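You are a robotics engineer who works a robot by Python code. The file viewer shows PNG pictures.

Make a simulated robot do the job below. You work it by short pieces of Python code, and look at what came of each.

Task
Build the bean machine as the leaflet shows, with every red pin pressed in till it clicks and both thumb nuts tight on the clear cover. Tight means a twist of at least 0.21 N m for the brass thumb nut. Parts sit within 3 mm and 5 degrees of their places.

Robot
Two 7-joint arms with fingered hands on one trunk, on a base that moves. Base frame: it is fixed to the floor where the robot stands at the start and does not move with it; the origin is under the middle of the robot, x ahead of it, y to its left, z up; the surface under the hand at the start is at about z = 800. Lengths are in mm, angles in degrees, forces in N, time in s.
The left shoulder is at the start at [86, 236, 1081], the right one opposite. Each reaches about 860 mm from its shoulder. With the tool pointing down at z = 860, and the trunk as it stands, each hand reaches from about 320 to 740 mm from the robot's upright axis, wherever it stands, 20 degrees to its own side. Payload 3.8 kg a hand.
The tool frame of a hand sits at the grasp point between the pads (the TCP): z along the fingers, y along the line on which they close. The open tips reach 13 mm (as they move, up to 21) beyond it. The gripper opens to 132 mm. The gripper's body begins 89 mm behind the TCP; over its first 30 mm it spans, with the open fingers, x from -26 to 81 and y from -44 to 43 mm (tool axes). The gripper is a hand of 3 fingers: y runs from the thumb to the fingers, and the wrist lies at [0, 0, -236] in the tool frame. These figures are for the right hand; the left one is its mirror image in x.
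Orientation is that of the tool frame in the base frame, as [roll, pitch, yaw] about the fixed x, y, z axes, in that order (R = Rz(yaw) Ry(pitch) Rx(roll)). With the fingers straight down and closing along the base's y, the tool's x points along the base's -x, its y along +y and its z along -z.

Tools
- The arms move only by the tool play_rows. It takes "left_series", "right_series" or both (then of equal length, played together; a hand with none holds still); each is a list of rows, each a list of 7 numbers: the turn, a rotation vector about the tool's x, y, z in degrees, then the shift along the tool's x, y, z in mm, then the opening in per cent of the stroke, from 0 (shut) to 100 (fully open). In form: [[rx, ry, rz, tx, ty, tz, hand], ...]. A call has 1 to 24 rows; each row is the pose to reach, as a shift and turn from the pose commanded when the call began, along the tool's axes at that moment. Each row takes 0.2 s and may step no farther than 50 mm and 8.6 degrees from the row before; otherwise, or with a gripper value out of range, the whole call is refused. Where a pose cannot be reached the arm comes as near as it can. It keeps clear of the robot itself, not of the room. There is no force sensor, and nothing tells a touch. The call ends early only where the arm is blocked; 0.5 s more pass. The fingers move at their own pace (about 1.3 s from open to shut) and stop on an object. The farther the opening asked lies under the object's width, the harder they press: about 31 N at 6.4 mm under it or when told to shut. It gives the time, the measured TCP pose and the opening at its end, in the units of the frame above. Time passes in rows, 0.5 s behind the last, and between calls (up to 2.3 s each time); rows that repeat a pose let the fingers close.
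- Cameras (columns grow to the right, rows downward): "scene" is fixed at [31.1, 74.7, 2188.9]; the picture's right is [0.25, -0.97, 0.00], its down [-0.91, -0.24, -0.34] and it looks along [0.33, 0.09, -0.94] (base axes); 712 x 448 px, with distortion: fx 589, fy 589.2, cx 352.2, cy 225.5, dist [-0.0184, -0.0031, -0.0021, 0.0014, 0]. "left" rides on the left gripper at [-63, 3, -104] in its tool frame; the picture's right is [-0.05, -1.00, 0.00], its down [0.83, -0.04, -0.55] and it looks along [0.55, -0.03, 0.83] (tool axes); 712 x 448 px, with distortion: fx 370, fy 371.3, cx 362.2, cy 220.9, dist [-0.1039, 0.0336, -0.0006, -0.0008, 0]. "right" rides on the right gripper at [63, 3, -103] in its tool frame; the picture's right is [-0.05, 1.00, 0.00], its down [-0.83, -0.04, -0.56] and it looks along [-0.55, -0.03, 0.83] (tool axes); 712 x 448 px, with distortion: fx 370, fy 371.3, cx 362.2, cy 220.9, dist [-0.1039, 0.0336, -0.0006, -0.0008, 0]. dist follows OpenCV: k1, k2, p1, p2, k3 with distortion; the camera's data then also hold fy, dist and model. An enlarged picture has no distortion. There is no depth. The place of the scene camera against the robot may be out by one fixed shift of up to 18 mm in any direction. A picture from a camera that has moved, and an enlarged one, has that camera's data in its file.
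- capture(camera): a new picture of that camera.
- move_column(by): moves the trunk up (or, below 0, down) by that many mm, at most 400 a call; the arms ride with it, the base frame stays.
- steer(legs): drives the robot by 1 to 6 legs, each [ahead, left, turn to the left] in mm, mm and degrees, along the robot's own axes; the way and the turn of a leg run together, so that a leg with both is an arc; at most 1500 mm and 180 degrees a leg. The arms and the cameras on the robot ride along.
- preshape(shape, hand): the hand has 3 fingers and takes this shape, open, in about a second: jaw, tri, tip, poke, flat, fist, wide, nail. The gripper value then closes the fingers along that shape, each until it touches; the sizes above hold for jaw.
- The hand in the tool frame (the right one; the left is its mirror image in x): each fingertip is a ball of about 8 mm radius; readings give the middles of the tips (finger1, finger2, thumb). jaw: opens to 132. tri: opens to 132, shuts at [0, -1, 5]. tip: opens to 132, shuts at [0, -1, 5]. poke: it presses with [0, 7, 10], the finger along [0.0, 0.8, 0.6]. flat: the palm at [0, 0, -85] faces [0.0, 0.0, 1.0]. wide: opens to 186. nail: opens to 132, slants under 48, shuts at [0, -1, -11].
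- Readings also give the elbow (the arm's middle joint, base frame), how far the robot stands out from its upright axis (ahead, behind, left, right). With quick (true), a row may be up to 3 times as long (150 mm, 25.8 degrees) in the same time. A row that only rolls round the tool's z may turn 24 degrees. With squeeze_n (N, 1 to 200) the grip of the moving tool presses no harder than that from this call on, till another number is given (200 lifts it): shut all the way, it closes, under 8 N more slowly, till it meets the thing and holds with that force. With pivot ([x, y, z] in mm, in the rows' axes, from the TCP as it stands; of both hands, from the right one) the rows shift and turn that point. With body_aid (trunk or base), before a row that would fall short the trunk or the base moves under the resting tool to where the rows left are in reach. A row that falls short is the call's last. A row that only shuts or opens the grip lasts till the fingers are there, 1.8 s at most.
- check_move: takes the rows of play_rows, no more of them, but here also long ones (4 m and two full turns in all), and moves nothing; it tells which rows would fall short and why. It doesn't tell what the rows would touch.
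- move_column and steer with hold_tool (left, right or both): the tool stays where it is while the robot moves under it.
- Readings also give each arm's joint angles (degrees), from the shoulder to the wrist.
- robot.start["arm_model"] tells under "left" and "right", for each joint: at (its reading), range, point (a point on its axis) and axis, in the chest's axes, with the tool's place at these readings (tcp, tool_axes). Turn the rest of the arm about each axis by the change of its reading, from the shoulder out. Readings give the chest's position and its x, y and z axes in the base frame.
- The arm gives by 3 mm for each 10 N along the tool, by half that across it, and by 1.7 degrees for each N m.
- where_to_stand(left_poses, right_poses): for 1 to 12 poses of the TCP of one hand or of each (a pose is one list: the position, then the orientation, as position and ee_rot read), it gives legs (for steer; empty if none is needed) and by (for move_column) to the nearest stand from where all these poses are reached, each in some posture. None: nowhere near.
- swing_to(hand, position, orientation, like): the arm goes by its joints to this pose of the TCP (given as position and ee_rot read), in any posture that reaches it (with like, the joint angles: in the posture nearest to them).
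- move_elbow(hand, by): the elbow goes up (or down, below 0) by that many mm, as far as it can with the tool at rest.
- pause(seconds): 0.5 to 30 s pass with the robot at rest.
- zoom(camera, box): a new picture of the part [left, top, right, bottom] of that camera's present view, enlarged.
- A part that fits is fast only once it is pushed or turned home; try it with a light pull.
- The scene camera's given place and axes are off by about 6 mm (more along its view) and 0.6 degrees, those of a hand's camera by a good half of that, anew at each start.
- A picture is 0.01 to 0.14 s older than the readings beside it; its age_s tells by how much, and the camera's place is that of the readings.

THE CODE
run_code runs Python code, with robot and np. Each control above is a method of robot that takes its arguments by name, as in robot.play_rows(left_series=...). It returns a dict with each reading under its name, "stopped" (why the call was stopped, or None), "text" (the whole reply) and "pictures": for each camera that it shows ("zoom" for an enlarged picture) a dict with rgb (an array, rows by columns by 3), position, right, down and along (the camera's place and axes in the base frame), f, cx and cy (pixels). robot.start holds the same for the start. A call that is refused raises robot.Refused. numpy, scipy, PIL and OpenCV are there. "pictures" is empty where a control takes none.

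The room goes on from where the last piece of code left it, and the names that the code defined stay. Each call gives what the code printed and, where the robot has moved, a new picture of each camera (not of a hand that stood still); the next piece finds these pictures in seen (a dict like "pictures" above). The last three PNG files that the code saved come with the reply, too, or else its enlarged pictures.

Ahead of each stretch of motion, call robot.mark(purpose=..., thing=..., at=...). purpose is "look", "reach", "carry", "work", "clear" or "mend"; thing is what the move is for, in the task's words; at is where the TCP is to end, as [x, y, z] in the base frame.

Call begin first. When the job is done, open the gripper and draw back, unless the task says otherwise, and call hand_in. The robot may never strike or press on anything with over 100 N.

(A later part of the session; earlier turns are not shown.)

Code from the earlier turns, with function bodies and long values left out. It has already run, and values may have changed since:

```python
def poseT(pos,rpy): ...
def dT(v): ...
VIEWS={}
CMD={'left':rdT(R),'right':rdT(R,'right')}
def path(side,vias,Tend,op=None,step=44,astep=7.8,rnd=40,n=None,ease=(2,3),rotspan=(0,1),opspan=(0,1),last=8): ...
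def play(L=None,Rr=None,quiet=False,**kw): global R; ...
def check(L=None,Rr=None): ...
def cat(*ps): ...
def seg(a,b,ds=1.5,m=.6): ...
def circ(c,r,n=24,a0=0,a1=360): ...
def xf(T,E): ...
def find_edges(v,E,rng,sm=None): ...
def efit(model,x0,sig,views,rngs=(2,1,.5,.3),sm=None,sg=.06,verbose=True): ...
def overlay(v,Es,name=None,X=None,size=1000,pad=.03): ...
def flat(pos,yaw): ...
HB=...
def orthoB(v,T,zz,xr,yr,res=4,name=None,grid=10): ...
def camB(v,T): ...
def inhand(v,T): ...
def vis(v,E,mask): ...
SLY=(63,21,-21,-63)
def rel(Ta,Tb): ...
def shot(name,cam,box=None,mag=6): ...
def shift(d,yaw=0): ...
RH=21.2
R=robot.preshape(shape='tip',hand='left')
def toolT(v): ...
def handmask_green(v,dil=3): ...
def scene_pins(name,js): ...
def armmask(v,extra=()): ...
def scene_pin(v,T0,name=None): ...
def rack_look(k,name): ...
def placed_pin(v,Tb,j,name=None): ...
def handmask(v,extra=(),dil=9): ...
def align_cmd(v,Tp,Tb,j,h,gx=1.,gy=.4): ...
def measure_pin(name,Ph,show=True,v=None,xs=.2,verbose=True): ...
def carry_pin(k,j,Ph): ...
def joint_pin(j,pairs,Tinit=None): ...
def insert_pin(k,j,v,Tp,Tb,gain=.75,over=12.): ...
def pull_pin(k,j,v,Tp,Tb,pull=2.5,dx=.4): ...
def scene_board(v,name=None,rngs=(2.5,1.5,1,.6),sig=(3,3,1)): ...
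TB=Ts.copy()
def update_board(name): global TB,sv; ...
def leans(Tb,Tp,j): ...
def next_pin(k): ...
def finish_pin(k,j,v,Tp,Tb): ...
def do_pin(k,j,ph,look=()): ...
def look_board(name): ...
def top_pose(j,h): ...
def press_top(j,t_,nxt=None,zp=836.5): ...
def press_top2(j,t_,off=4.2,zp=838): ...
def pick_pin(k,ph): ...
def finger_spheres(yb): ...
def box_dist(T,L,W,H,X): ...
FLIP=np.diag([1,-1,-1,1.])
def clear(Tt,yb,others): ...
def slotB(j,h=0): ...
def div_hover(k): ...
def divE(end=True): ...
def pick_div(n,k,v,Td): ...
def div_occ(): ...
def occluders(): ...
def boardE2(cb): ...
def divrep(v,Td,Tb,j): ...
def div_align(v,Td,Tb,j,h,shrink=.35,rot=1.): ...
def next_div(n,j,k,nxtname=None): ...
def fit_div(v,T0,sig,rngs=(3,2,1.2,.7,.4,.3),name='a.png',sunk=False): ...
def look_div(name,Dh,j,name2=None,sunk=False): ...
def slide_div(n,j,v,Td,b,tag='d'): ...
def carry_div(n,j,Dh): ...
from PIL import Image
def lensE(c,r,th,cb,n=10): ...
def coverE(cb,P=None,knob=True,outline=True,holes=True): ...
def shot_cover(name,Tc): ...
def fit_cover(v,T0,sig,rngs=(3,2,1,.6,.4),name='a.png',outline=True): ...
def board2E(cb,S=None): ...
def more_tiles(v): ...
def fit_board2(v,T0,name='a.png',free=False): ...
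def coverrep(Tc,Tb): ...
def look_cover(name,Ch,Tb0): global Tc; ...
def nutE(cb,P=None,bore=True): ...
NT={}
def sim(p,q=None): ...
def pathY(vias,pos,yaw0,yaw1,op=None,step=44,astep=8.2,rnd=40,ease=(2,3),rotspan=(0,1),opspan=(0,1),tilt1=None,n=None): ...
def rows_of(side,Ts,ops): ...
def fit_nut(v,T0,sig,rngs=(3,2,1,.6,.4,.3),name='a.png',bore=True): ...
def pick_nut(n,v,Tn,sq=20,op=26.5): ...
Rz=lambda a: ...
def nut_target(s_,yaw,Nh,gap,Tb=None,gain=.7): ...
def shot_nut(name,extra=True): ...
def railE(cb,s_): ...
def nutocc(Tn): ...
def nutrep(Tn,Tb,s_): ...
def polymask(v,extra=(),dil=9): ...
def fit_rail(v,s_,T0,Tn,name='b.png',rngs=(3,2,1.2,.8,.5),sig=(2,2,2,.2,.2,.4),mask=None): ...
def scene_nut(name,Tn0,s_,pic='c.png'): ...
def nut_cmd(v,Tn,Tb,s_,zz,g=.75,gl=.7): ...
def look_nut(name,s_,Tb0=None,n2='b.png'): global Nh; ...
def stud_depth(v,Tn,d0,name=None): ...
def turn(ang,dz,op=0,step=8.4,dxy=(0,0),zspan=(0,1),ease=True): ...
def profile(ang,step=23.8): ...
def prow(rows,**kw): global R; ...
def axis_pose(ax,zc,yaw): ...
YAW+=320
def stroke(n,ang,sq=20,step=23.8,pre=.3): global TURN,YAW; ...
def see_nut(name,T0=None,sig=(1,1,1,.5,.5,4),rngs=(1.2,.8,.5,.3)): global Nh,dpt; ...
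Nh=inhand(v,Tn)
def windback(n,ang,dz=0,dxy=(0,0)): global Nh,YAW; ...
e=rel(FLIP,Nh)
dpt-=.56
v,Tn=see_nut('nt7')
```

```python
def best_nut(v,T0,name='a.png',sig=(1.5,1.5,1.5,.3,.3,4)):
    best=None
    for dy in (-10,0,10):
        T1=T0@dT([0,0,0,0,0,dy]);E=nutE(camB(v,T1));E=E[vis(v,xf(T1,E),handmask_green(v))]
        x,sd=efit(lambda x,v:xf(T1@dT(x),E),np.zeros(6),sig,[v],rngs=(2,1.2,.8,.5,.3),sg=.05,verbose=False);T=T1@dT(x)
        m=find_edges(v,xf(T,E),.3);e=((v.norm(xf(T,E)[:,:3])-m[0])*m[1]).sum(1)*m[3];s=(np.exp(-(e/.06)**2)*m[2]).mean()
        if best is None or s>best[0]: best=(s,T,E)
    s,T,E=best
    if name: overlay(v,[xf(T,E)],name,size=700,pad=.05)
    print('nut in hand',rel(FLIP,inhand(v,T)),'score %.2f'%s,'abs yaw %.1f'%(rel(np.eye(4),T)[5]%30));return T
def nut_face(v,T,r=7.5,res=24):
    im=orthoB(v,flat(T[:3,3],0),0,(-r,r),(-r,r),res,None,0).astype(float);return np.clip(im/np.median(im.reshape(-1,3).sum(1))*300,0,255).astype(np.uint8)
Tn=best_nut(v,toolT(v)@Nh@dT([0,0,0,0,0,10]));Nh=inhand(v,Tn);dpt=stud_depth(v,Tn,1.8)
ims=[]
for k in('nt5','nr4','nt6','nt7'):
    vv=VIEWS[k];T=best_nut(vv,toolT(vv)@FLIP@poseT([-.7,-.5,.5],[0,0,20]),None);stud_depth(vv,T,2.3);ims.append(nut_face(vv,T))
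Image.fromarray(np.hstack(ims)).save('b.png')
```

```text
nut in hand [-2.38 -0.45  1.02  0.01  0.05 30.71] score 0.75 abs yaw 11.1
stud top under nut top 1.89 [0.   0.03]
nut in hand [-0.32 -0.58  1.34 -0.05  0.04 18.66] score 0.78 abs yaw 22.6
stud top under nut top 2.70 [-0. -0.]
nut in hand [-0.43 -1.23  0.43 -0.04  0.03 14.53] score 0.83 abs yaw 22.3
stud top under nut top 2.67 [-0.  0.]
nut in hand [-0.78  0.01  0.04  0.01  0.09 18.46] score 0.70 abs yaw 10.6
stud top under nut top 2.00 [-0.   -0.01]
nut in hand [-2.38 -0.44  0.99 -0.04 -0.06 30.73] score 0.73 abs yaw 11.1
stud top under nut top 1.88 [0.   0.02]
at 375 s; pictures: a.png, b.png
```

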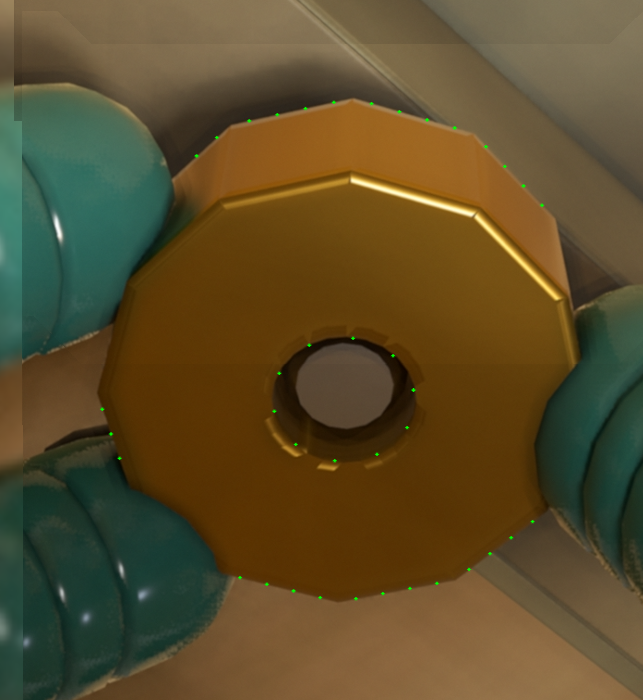

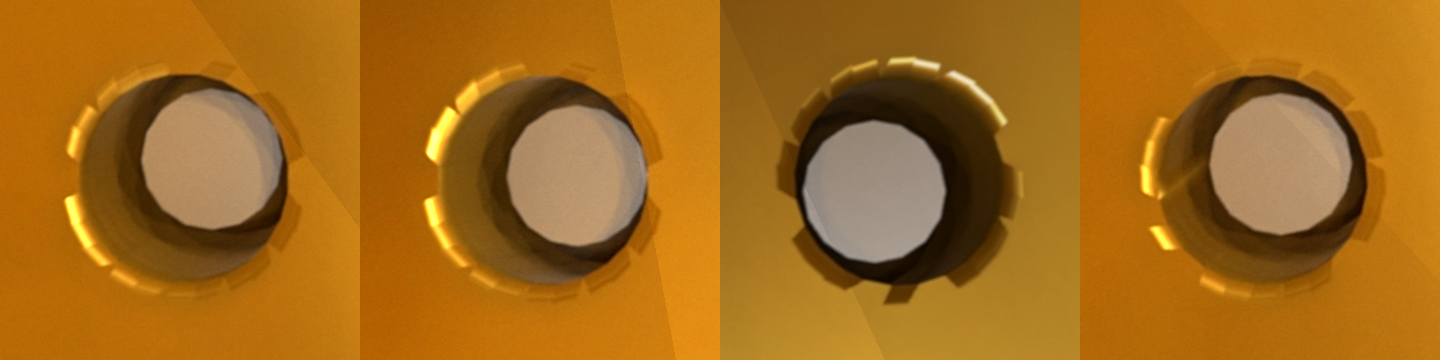

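```python
def wide(name):
    v=shot_nut(name,False)
    for y0 in (0,112,224):
        for x0 in (0,178,356,534):
            if y0==224 and x0 in(0,): continue
            v.add([x0,y0,x0+178,y0+112])
    return v
def boardfeat(cb):
    E=[]
    for s_ in(1,-1): E+=[seg([-130,s_*112.2,RH],[136,s_*112.2,RH],60),seg([-140,s_*134.65,RH],[136,s_*134.65,RH],60)]
    E+=[seg([-132.2,-110,RH],[-132.2,110,RH],50),seg([-141.7,-130,RH],[-141.7,130,RH],50)]
    for y in SLY:
        E+=[seg([-127.5,y+d,20.8],[-52.5,y+d,20.8],16) for d in(-5,5)]+[seg([x,y-5,20.8],[x,y+5,20.8],4) for x in(-127.6,-52)]
    for h in HB: E.append(circ([h[0],h[1],21.2],6.2,10))
    return np.vstack(E)
def relmove(va,vb,Tn,name=None):
    """how the camera moved against the board from va to vb, from the same edges in both; result about the nut, board axes"""
    E=xf(TB,boardfeat(None));E=E[vis(va,E,polymask(va,[nutocc(Tn)],dil=41))];Ta=va.T()
    # lock on to the edges that va really shows
    x,_=efit(lambda x,v:xf(TB@dT(x)@np.linalg.inv(TB),E),np.zeros(6),[2,2,2,.4,.4,.5],[va],rngs=(3,2,1),sg=.2,sm=2.5,verbose=False);E=xf(TB@dT(x)@np.linalg.inv(TB),E)
    n,nn,w,dep=find_edges(va,E,.6,2.);k=w>.4;E=E[k].copy();E[:,:3]=Ta[:3,3]+(np.c_[n[k],np.ones(k.sum())]*dep[k,None])@Ta[:3,:3].T
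    P=flat(Tn[:3,3],0);Pi=np.linalg.inv(P);M=vb.T()@np.linalg.inv(Ta)
    x,sd=efit(lambda x,v:xf(M@P@dT(x)@Pi,E),np.zeros(6),[2,2,2,1,1,1.5],[vb],rngs=(2.5,1.5,.8,.4,.25),sg=.04,sm=2.)
    if name: overlay(vb,[xf(M@P@dT(x)@Pi,E)],name,size=1400)
    return -x
va=wide('tq0a');robot.mark(purpose='work',thing='regrip brass thumb nut 1',at=CMD['left'][:3,3].tolist())
prow([[0,0,0,0,0,0,27]]);vb=wide('tq0b');m=relmove(va,vb,Tn,'b.png');print('hand moved',m,'twist >= %.2f N m'%(-m[5]/1.7))
Tn=best_nut(vb,toolT(vb)@Nh);Nh=inhand(vb,Tn)
```

```text
t 376.6 cmd [513.11 603.05 865.42] rd-cmd [ 1.89 -0.25 -1.82] [-0.08 -0.06  0.1 ] w 36.6 tips [[-12.0, 26.0, 5.1], [11.9, 24.5, 5.0], [0.0, -25.3, 3.9]] q [90, 122, -100, 70, -57, 70, -159]
efit [-1.36  0.97 -0.32  0.09  0.09 -0.03] +- [0.06 0.05 0.13 0.07 0.03 0.02] med 0.024 inl 110/125
hand moved [ 1.36 -0.97  0.32 -0.09 -0.09  0.03] twist >= -0.02 N m
nut in hand [-0.73 -0.09  1.23 -0.06 -0.05 31.05] score 0.82 abs yaw 11.5
at 377 s; pictures: scene, left, b.png, a.png
```

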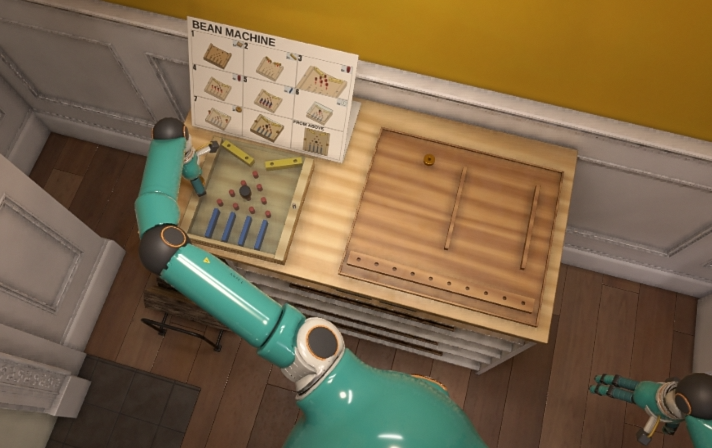

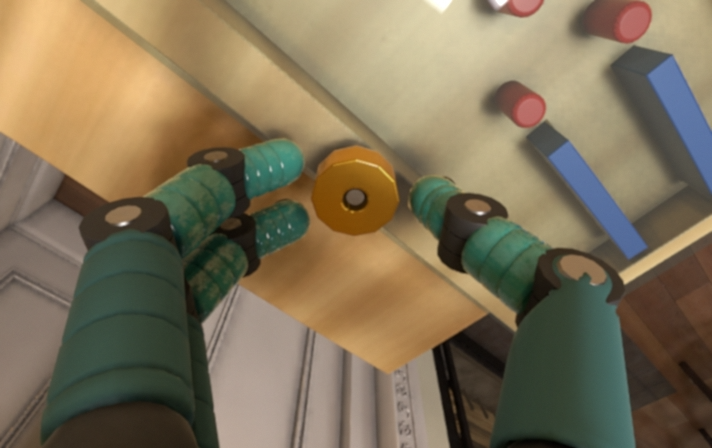

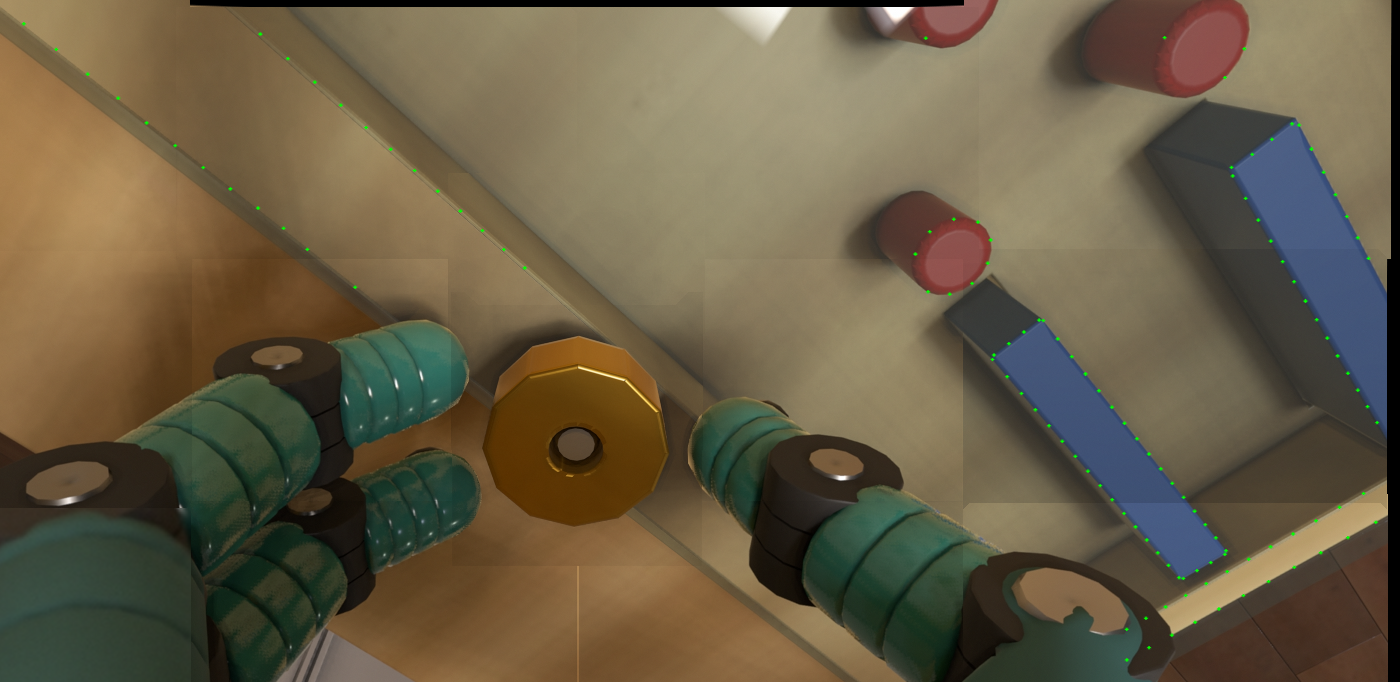

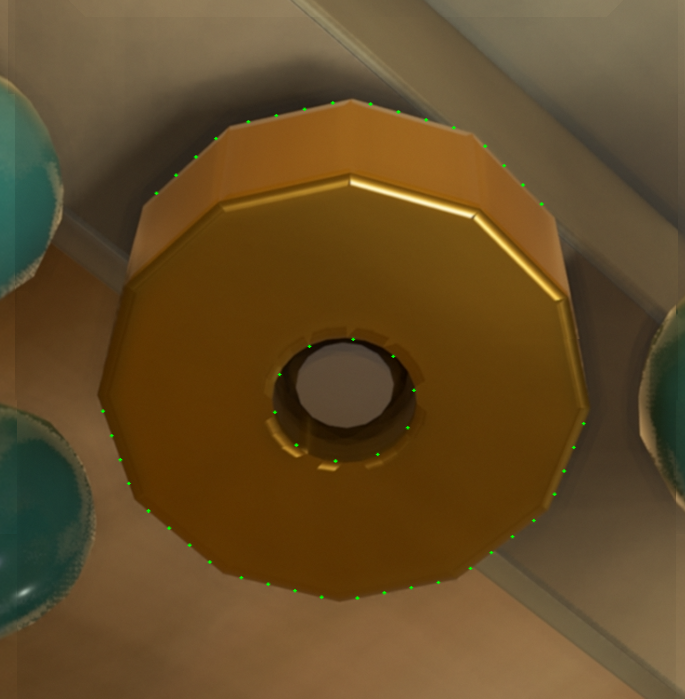

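```python
windback(1,111,.5);v=shot_nut('nr5',False);Tn=best_nut(v,toolT(v)@Nh);Nh=inhand(v,Tn);f0=nut_face(v,Tn)
stroke(1,40,sq=20,step=8,pre=0)
va=wide('tq1a');Tn=best_nut(va,toolT(va)@Nh);Nh=inhand(va,Tn);dpt=stud_depth(va,Tn,dpt);update_board('sbn5')
Image.fromarray(np.hstack([f0,nut_face(va,Tn)])).save('b.png')
```

```text
t 378.4 cmd [514.32 602.51 865.92] rd-cmd [-0.32 -0.11 -2.02] [-0.1  -0.18  0.2 ] w 36.0 tips [[-12.0, 26.0, 5.1], [12.2, 25.7, 5.5], [0.0, -25.3, 3.9]] q [80, 122, -93, 70, -53, 68, -49]
nut in hand [ 0.02  1.65 -2.19  0.1   0.01 10.71] score 0.47 abs yaw 12.2
t 381.1 cmd [513.78 602.4  865.78] rd-cmd [-0.98  0.1  -3.88] [-0.15  0.37  0.3 ] w 21.6 tips [[-11.4, 16.6, 5.0], [11.9, 9.3, 3.2], [-0.4, -21.7, 3.4]] q [81, 122, -94, 70, -53, 69, -88]
nut in hand [-3.22  1.99  0.64  0.15 -0.01 15.29] score 0.78 abs yaw 7.0
stud top under nut top 1.77 [-0.   -0.02]
efit [-0.05 -0.04  0.02] +- [0.04 0.04 0.02] med 0.191 inl 69/186
board moved [-0.05 -0.04  0.02]
at 381 s; pictures: scene, left, a.png, b.png
```

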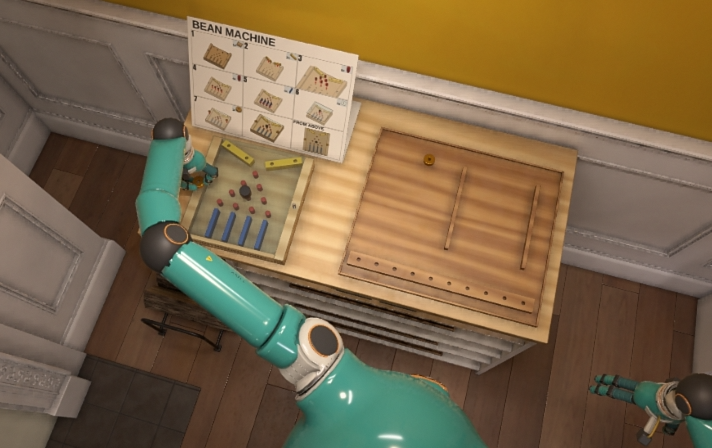

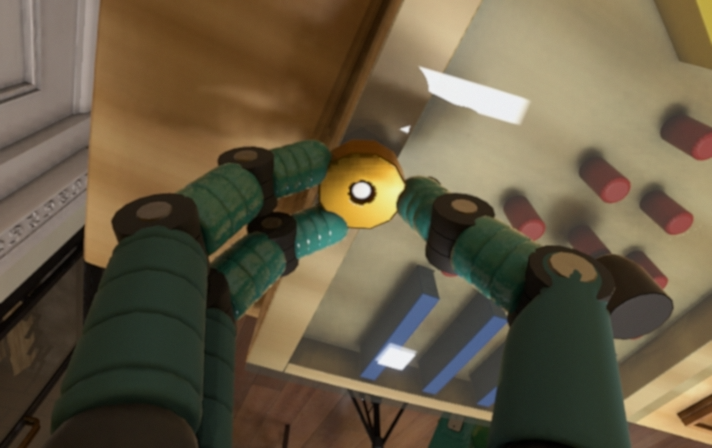

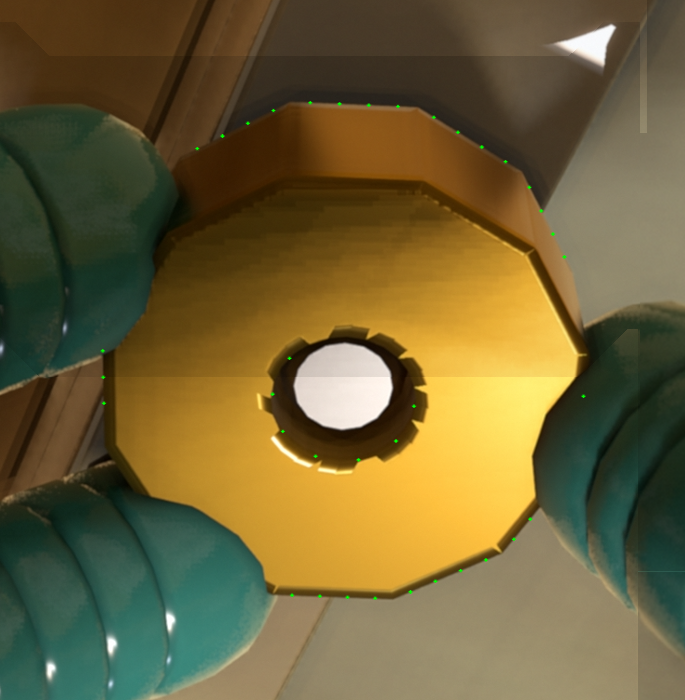

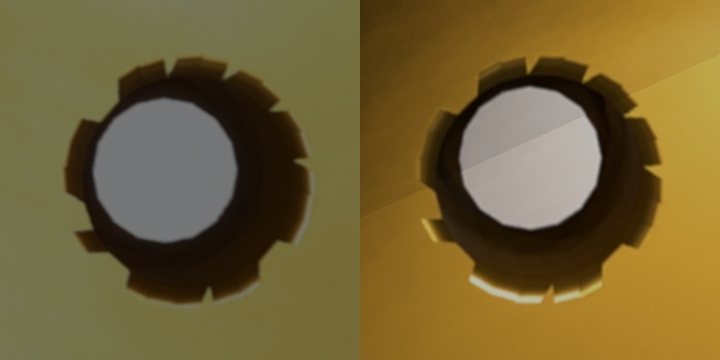

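```python
robot.mark(purpose='work',thing='regrip brass thumb nut 1',at=CMD['left'][:3,3].tolist())
prow([[0,0,0,0,0,0,27]]);vb=wide('tq1b');m=relmove(va,vb,Tn);print('hand moved',m)
Tn=best_nut(vb,toolT(vb)@Nh@dT([1,-1,0,0,0,0]));Nh=inhand(vb,Tn);print(Nh[:3,3])
```

```text
t 382.5 cmd [513.78 602.4  865.78] rd-cmd [ 0.42 -1.4  -3.28] [-0.2   0.24 -0.1 ] w 35.5 tips [[-12.0, 26.0, 6.4], [12.2, 27.0, 4.5], [-0.1, -26.8, 4.3]] q [81, 122, -93, 70, -53, 69, -89]
efit [-2.58  0.36 -0.33 -0.    0.23  0.47] +- [0.1  0.04 0.16 0.05 0.06 0.03] med 0.038 inl 50/70
hand moved [ 2.58 -0.36  0.33  0.   -0.23 -0.47]
nut in hand [-1.    0.64  0.61  0.12 -0.01 16.57] score 0.76 abs yaw 7.8
[-1.   -0.64 -0.61]
at 382 s; pictures: scene, left, a.png
```

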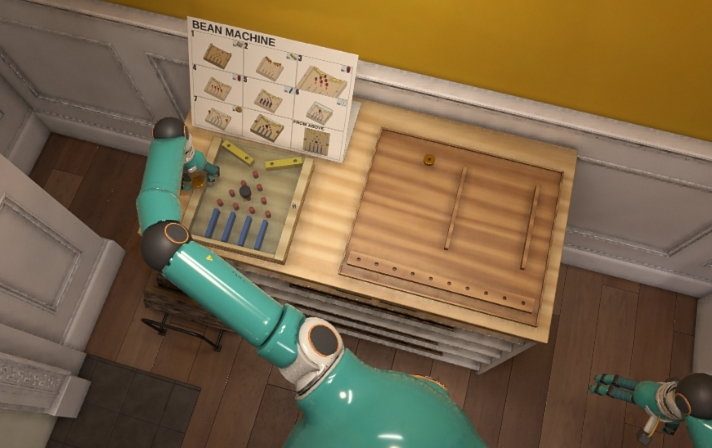

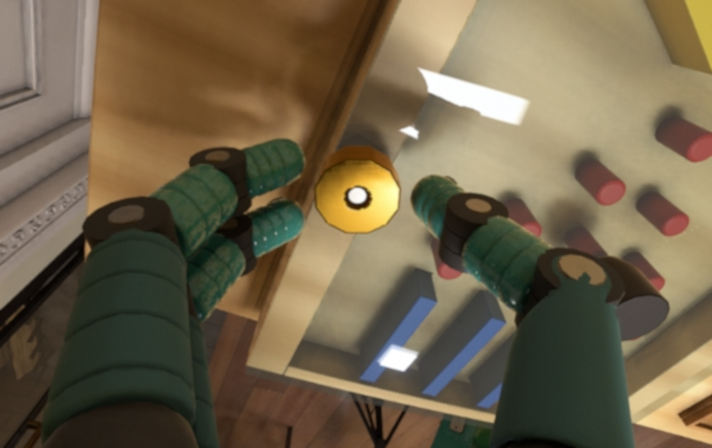

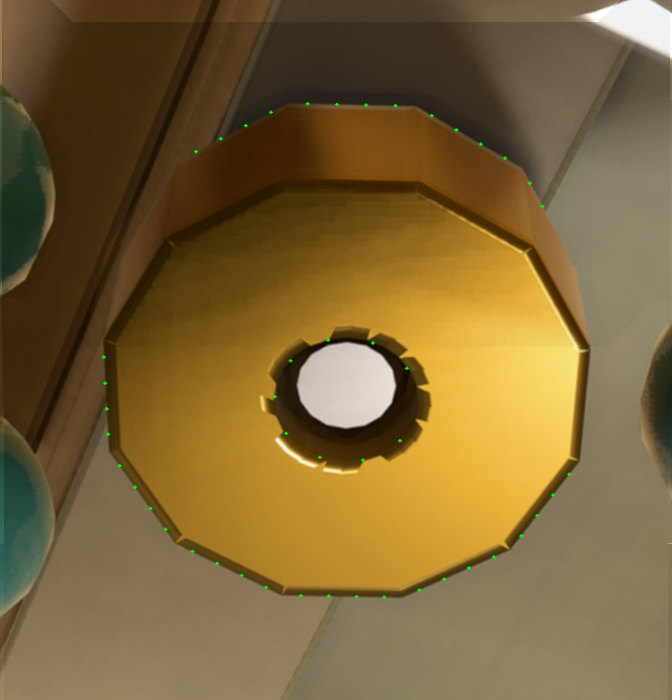

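```python
f0=nut_face(vb,Tn);robot.mark(purpose='work',thing='tighten brass thumb nut 1',at=CMD['left'][:3,3].tolist())
d=[-.9,-1.0,0];prow([[0,0,-4,*d,27],[0,0,-4,*d,0]]+[[0,0,a,*d,0] for a in(0,6,12,17,20)],squeeze_n=28);YAW-=20
va=wide('tq2a');Tn=best_nut(va,toolT(va)@FLIP@poseT([-1.5,0,.6],[0,0,0]));Nh=inhand(va,Tn);dpt=stud_depth(va,Tn,dpt);update_board('sbn6')
Image.fromarray(np.hstack([f0,nut_face(va,Tn)])).save('b.png')
```

```text
t 384.9 cmd [514.72 601.89 865.78] rd-cmd [ 3.08 -1.09 -3.38] [-0.09 -0.4   0.5 ] w 19.6 tips [[-12.6, 16.4, 5.0], [11.2, 17.5, 5.6], [0.0, -19.2, 4.3]] q [86, 122, -97, 70, -55, 69, -108]
nut in hand [ 1.4  -0.5   1.54 -0.02 -0.05 -2.03] score 0.44 abs yaw 29.9
stud top under nut top 1.91 [-0.    0.01]
efit [ 0.04  0.02 -0.02] +- [0.04 0.03 0.02] med 0.182 inl 79/195
board moved [ 0.04  0.02 -0.02]
at 385 s; pictures: scene, left, a.png, b.png
```

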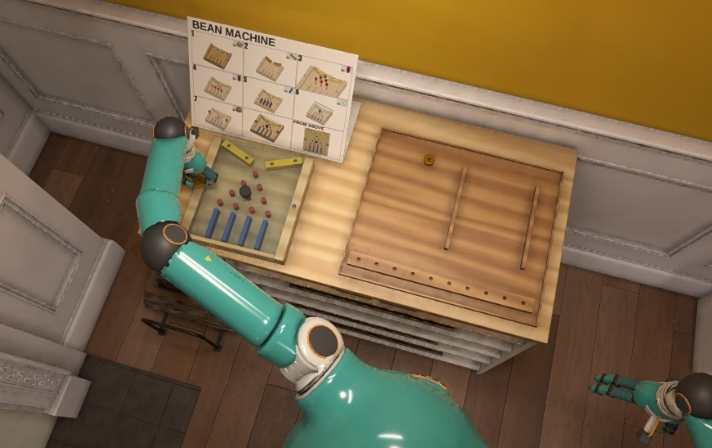

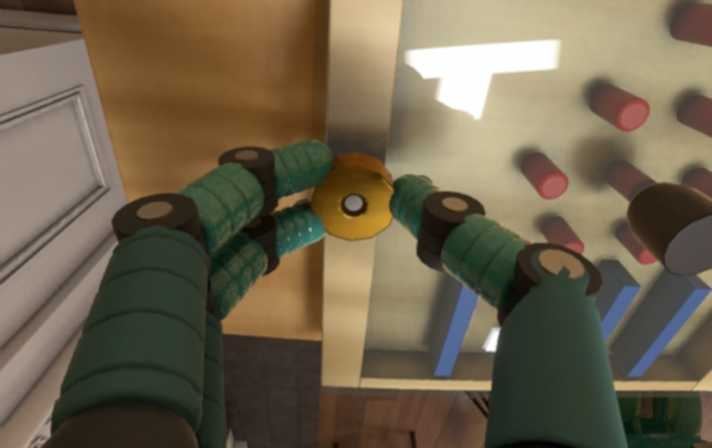

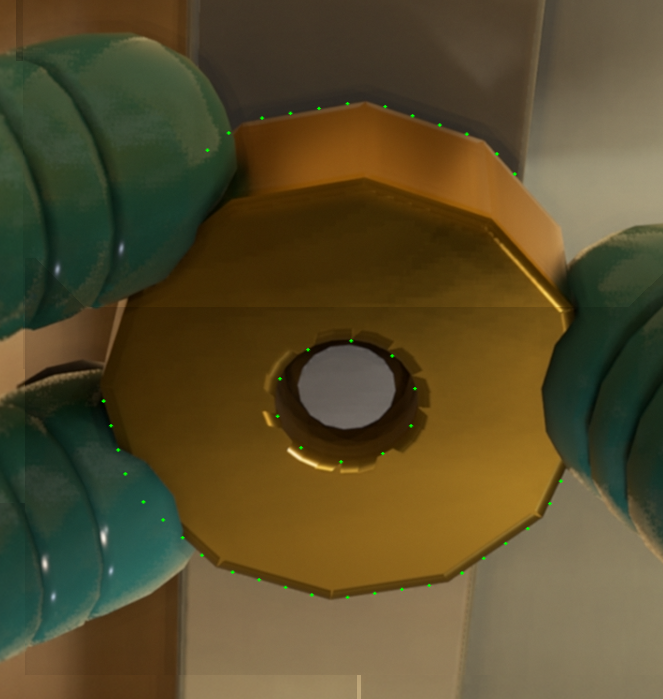

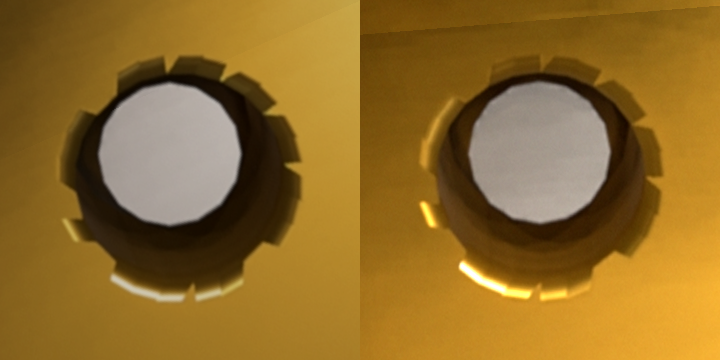

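```python
robot.mark(purpose='clear',thing='brass thumb nut 1',at=shift([0,0,40])[:3,3].tolist())
prow([[0,0,0,0,0,0,30]],squeeze_n=20);vb=wide('tq2b');m=relmove(va,vb,Tn);print('hand moved',m,'twist %.2f N m'%(-m[5]/1.7))
Tn=best_nut(vb,toolT(vb)@Nh@dT([-1.5,0,0,0,0,0]));stud_depth(vb,Tn,1.8);print(YAW,rel(np.eye(4),CMD['left']))
c=CMD['left'][:3,3];Hh=NT['nB'][:3,3]+[0,0,22]
C=np.eye(4);C[:3,:3]=np.array(R['chest axes']).T;C[:3,3]=R['chest position']
for y1 in(343.7,373.7):
    p=pathY([[c[0],c[1],918],[Hh[0]-30,Hh[1]+50,910]],Hh,YAW,y1,op=32,rnd=45,rotspan=(.05,1),astep=8.4,ease=(2,3));print(len(p[0]),sim(p)[-1].round());check(p)
print(np.round([T[:3,3] for T in p[0]]).tolist())
```

```text
t 386.0 cmd [514.72 601.89 865.78] rd-cmd [ 0.28 -0.89 -1.88] [-0.1 -0.1 -0.1] w 38.8 tips [[-12.3, 28.4, 6.5], [11.7, 28.6, 5.6], [0.3, -29.2, 4.4]] q [86, 122, -97, 70, -55, 69, -108]
efit [ 0.51 -0.8  -0.05  0.01 -0.07  0.7 ] +- [0.08 0.03 0.15 0.05 0.08 0.02] med 0.029 inl 61/95
hand moved [-0.51  0.8   0.05 -0.01  0.07 -0.7 ] twist 0.41 N m
nut in hand [-1.06  0.39  1.23 -0.01 -0.14 -0.52] score 0.75 abs yaw 0.8
stud top under nut top 2.01 [-0. -0.]
181.39999999999998 [ 514.72  601.89  865.78  180.      0.   -178.6 ]
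21 [106.  51. -73.  44. -89.  89. 109.   0.]
every row is in reach
left fingertips at the last pose, as now bent (base frame): [[725.0, 37.0, 838.0], [748.0, 30.0, 839.0], [752.0, 88.0, 840.0]]
25 [106.  51. -73.  44. -89.  89. 139.   0.]
every row is in reach
left fingertips at the last pose, as now bent (base frame): [[739.0, 30.0, 838.0], [762.0, 36.0, 839.0], [737.0, 88.0, 840.0]]
[[515.0, 602.0, 875.0], [515.0, 600.0, 894.0], [523.0, 582.0, 914.0], [533.0, 556.0, 917.0], [544.0, 529.0, 917.0], [555.0, 502.0, 916.0], [566.0, 475.0, 916.0], [576.0, 449.0, 916.0], [587.0, 422.0, 915.0], [598.0, 395.0, 915.0], [609.0, 368.0, 914.0], [620.0, 342.0, 914.0], [630.0, 315.0, 913.0], [641.0, 288.0, 913.0], [652.0, 261.0, 912.0], [663.0, 235.0, 912.0], [673.0, 208.0, 912.0], [684.0, 181.0, 911.0], [695.0, 154.0, 911.0], [706.0, 128.0, 907.0], [717.0, 104.0, 896.0], [728.0, 85.0, 877.0], [735.0, 73.0, 861.0], [740.0, 64.0, 850.0], [743.0, 60.0, 845.0]]
at 386 s; pictures: scene, left, a.png
```

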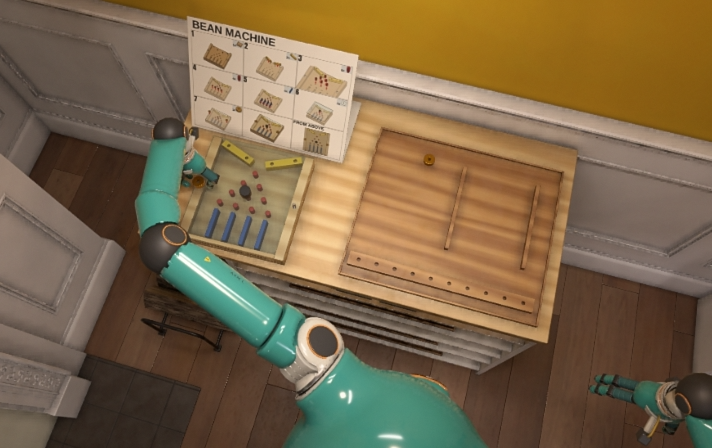

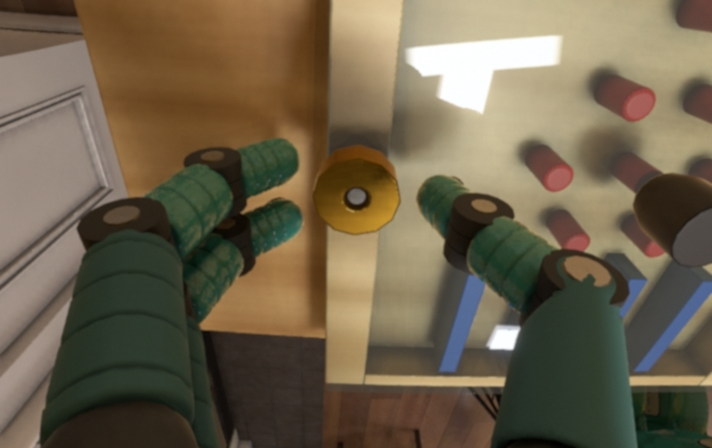

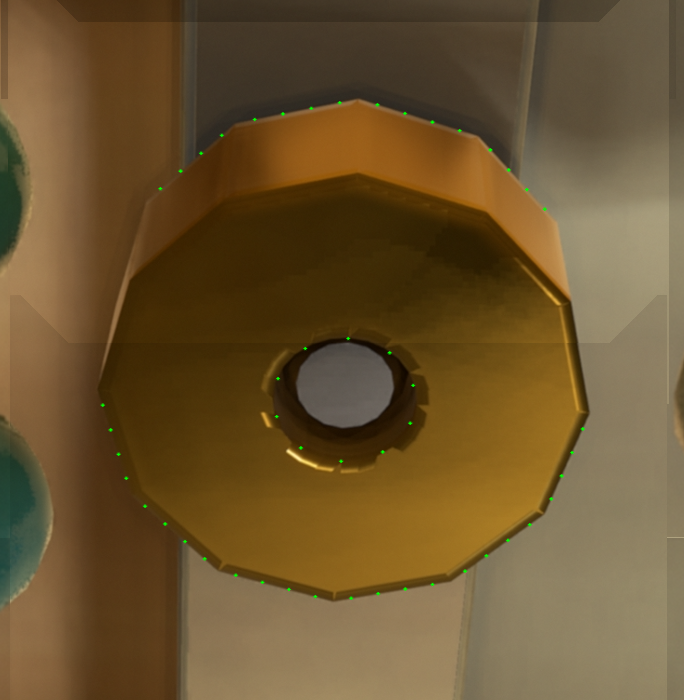

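```python
p=pathY([[c[0],c[1],918],[Hh[0]-30,Hh[1]+50,905]],Hh,YAW,343.7,op=29,rnd=45,rotspan=(.05,1),astep=8.4,ease=(2,3))
robot.mark(purpose='reach',thing='brass thumb nut 2',at=Hh.tolist());play(p);YAW=343.7
v=shot('nk2','left',[296,110,415,260],6);Tn=fit_nut(v,NT['nB'],[3,3,1.5,.3,.3,2]);update_board('sbn7')
```

```text
t 390.7 cmd [742.6   60.36 844.59] rd-cmd [ 1.   -0.56 -0.59] [ 0.  -0.   0.3] w 37.3 tips [[-12.2, 26.9, 6.1], [12.3, 27.3, 4.6], [0.1, -27.7, 3.8]] q [105, 50, -69, 42, -92, 90, 109]
efit [-0.39 -0.82  0.61  0.02 -0.11  0.15] +- [0.07 0.03 0.14 0.25 0.27 0.48] med 0.019 inl 52/54
nut in hand [ -0.93   1.   -20.16  -0.01  -0.14  14.85]
efit [ 0.01 -0.09 -0.02] +- [0.04 0.03 0.02] med 0.161 inl 90/219
board moved [ 0.01 -0.09 -0.02]
at 391 s; pictures: scene, left, a.png
```

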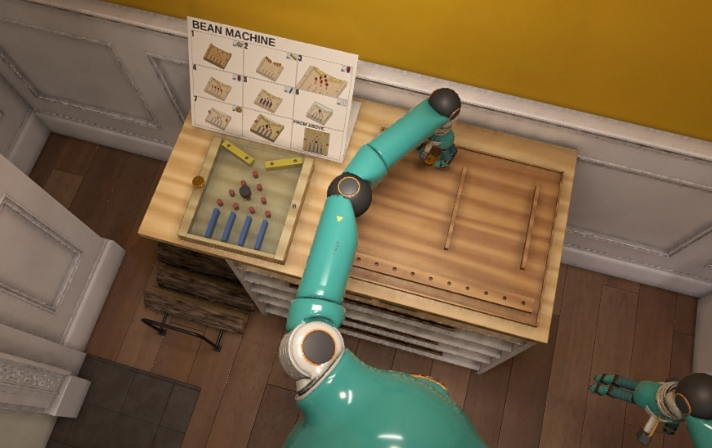

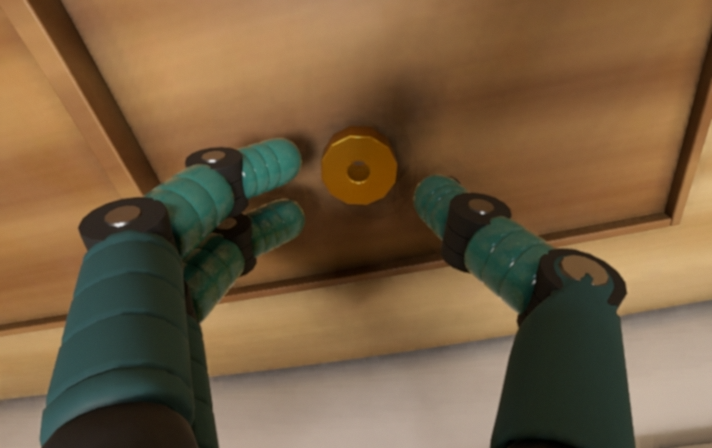

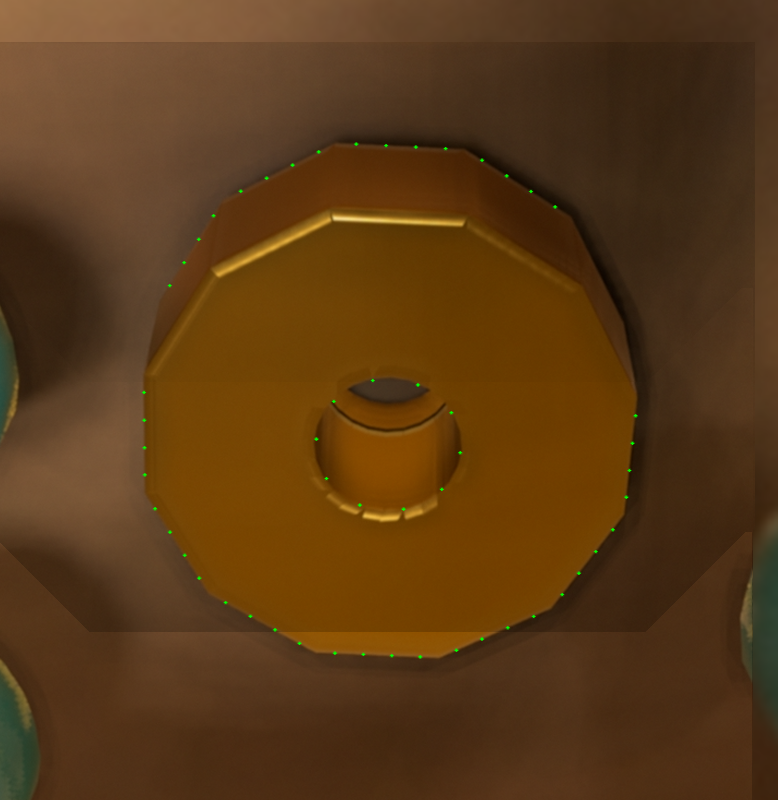

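```python
ph=inhand(v,Tn)[:3,3];Tg=CMD['left']@dT([.7*(ph[0]+.4),.8*(ph[1]-.7),ph[2]+.2,0,0,0])
robot.mark(purpose='reach',thing='brass thumb nut 2',at=Tg[:3,3].tolist())
play(cat(path('left',[[*Tg[:2,3],CMD['left'][2,3]-7]],Tg,op=28,n=3,ease=(0,1),rnd=3,opspan=(0,.3)),([Tg],[0])),squeeze_n=20)
v=shot_nut('ng2',False);Tn=fit_nut(v,Tn,[2,2,2,2,2,2]);Nh=inhand(v,Tn)
c=CMD['left'][:3,3]
for y1 in (395,402):
    Th=nut_target(-1,y1,Nh,10);Th[:3,3]+=[-1.0,.6,2.8]
    p=pathY([[c[0],c[1],900],[Th[0,3]+12,Th[1,3]-16,904]],Th[:3,3],YAW,y1,rnd=40,rotspan=(.12,.95),astep=8,ease=(3,3),tilt1=Th[:3,:3]);check(p);print(sim(p)[-1].round(),sim(p)[:,6].max())
print(np.round([T[:3,3] for T in p[0]]).tolist())
```

```text
t 392.7 cmd [742.63  61.77 824.22] rd-cmd [-0.03 -0.47 -1.72] [ 0.  -0.   0.2] w 19.2 tips [[-12.2, 19.3, 6.2], [12.3, 17.6, 5.4], [-0.3, -18.3, 4.2]] q [103, 50, -69, 42, -92, 88, 109]
efit [ 0.06  0.64 -0.23 -0.02  0.01  0.42] +- [0.08 0.06 0.17 0.5  0.51 0.6 ] med 0.013 inl 40/42
nut in hand [ 0.03 -0.85  0.56 -0.09  0.03 15.37]
every row is in reach
left fingertips at the last pose, as now bent (base frame): [[518.0, 334.0, 882.0], [537.0, 349.0, 883.0], [506.0, 372.0, 884.0]]
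[ 87. 123. -74. 112. -72.  74. 156.   0.] 157.0546915216858
every row is in reach
left fingertips at the last pose, as now bent (base frame): [[520.0, 335.0, 882.0], [537.0, 351.0, 883.0], [504.0, 370.0, 884.0]]
[ 87. 123. -74. 112. -72.  74. 163.   0.] 164.06506194120973
[[743.0, 62.0, 835.0], [743.0, 62.0, 857.0], [738.0, 68.0, 888.0], [713.0, 100.0, 901.0], [686.0, 135.0, 901.0], [660.0, 169.0, 902.0], [633.0, 204.0, 902.0], [607.0, 238.0, 903.0], [580.0, 273.0, 903.0], [553.0, 308.0, 904.0], [533.0, 333.0, 902.0], [521.0, 350.0, 895.0], [515.0, 357.0, 889.0]]
at 393 s; pictures: scene, left, a.png
```

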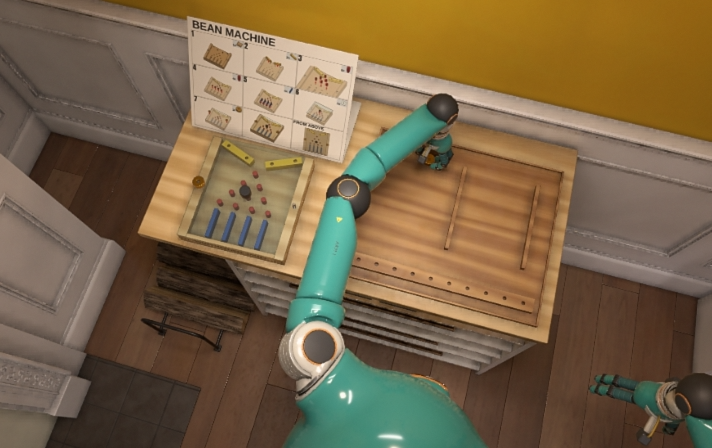

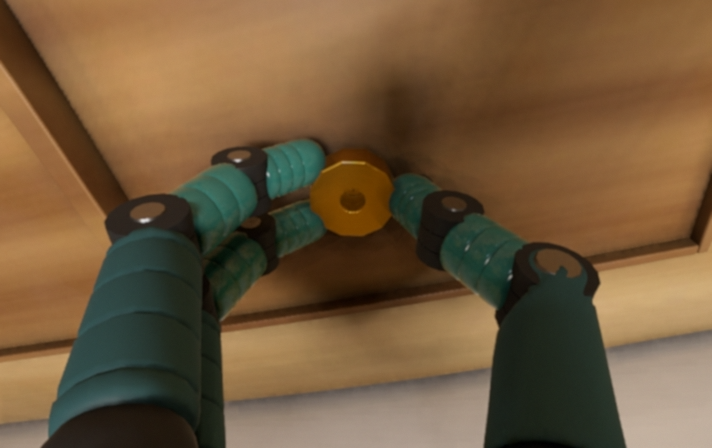

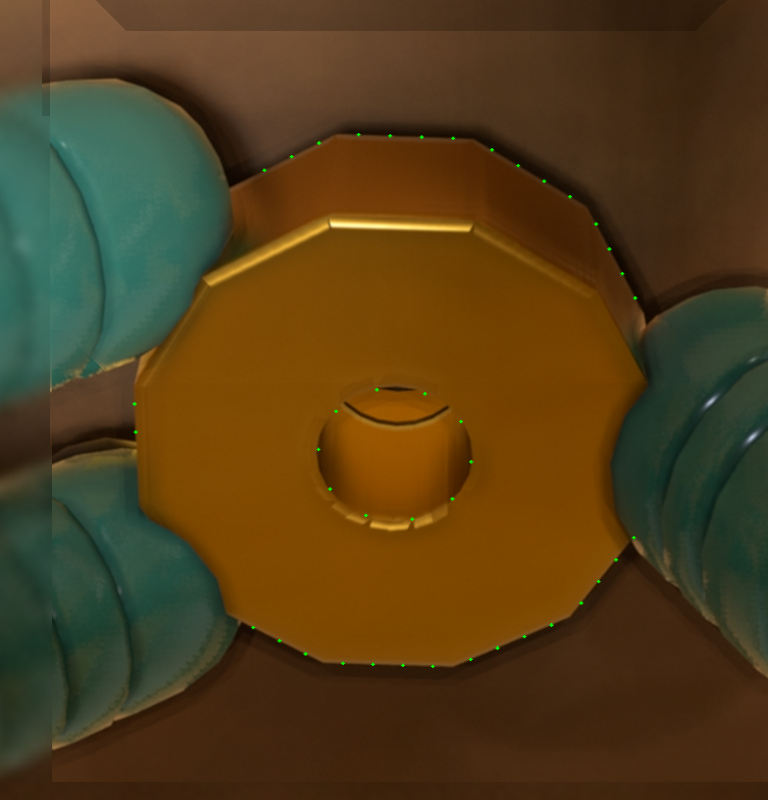

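```python
Th=nut_target(-1,399,Nh,13);Th[:3,3]+=[-1.0,.6,2.8]
p=pathY([[c[0],c[1],900],[Th[0,3]+12,Th[1,3]-16,904]],Th[:3,3],YAW,399,rnd=40,rotspan=(.12,.95),astep=8,ease=(3,3),tilt1=Th[:3,:3])
robot.mark(purpose='carry',thing='brass thumb nut 2',at=Th[:3,3].tolist());play(p);YAW=399
v=wide('nh2');Tn=fit_nut(v,toolT(v)@Nh,[1,1,1,2,2,2],rngs=(2,1,.6,.4,.3));Nh=inhand(v,Tn)
Tb=fit_rail(v,-1,TB,Tn);o=nutrep(Tn,Tb,-1);print('defl',(TB@np.linalg.inv(Tb)@toolT(v))[:3,3]-CMD['left'][:3,3])
nutrep(scene_nut('snh2',TB@np.linalg.inv(Tb)@Tn,-1),TB,-1)
```

```text
t 395.7 cmd [515.47 357.01 891.98] rd-cmd [-0.47  1.89  0.62] [-0.12  0.04  0.1 ] w 19.2 tips [[-11.8, 17.2, 4.9], [12.3, 17.6, 5.4], [-0.3, -18.3, 4.2]] q [88, 123, -74, 112, -71, 74, 160]
efit [ 0.19 -0.57 -0.17  0.46 -1.42  1.31] +- [0.08 0.06 0.15 0.48 0.47 0.58] med 0.013 inl 43/44
nut in hand [ 0.36 -1.35  0.4   0.36 -1.39 16.67]
efit [ 0.2  -1.08  0.06  0.   -0.    0.17] +- [0.59 0.23 0.92 0.2  0.2  0.17] med 0.032 inl 28/32
nut underside off [-0.4   1.12 15.74] axis lean [-0.48 -1.3 ] yaw 55.2
defl [-0.12  0.33  0.1 ]
efit [ 0.61 -0.73] +- [0.07 0.08] med 0.100 inl 26/50
nut underside off [ 0.2   0.38 15.74] axis lean [-0.48 -1.3 ] yaw 55.2
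at 396 s; pictures: scene, left, a.png, b.png, c.png
```

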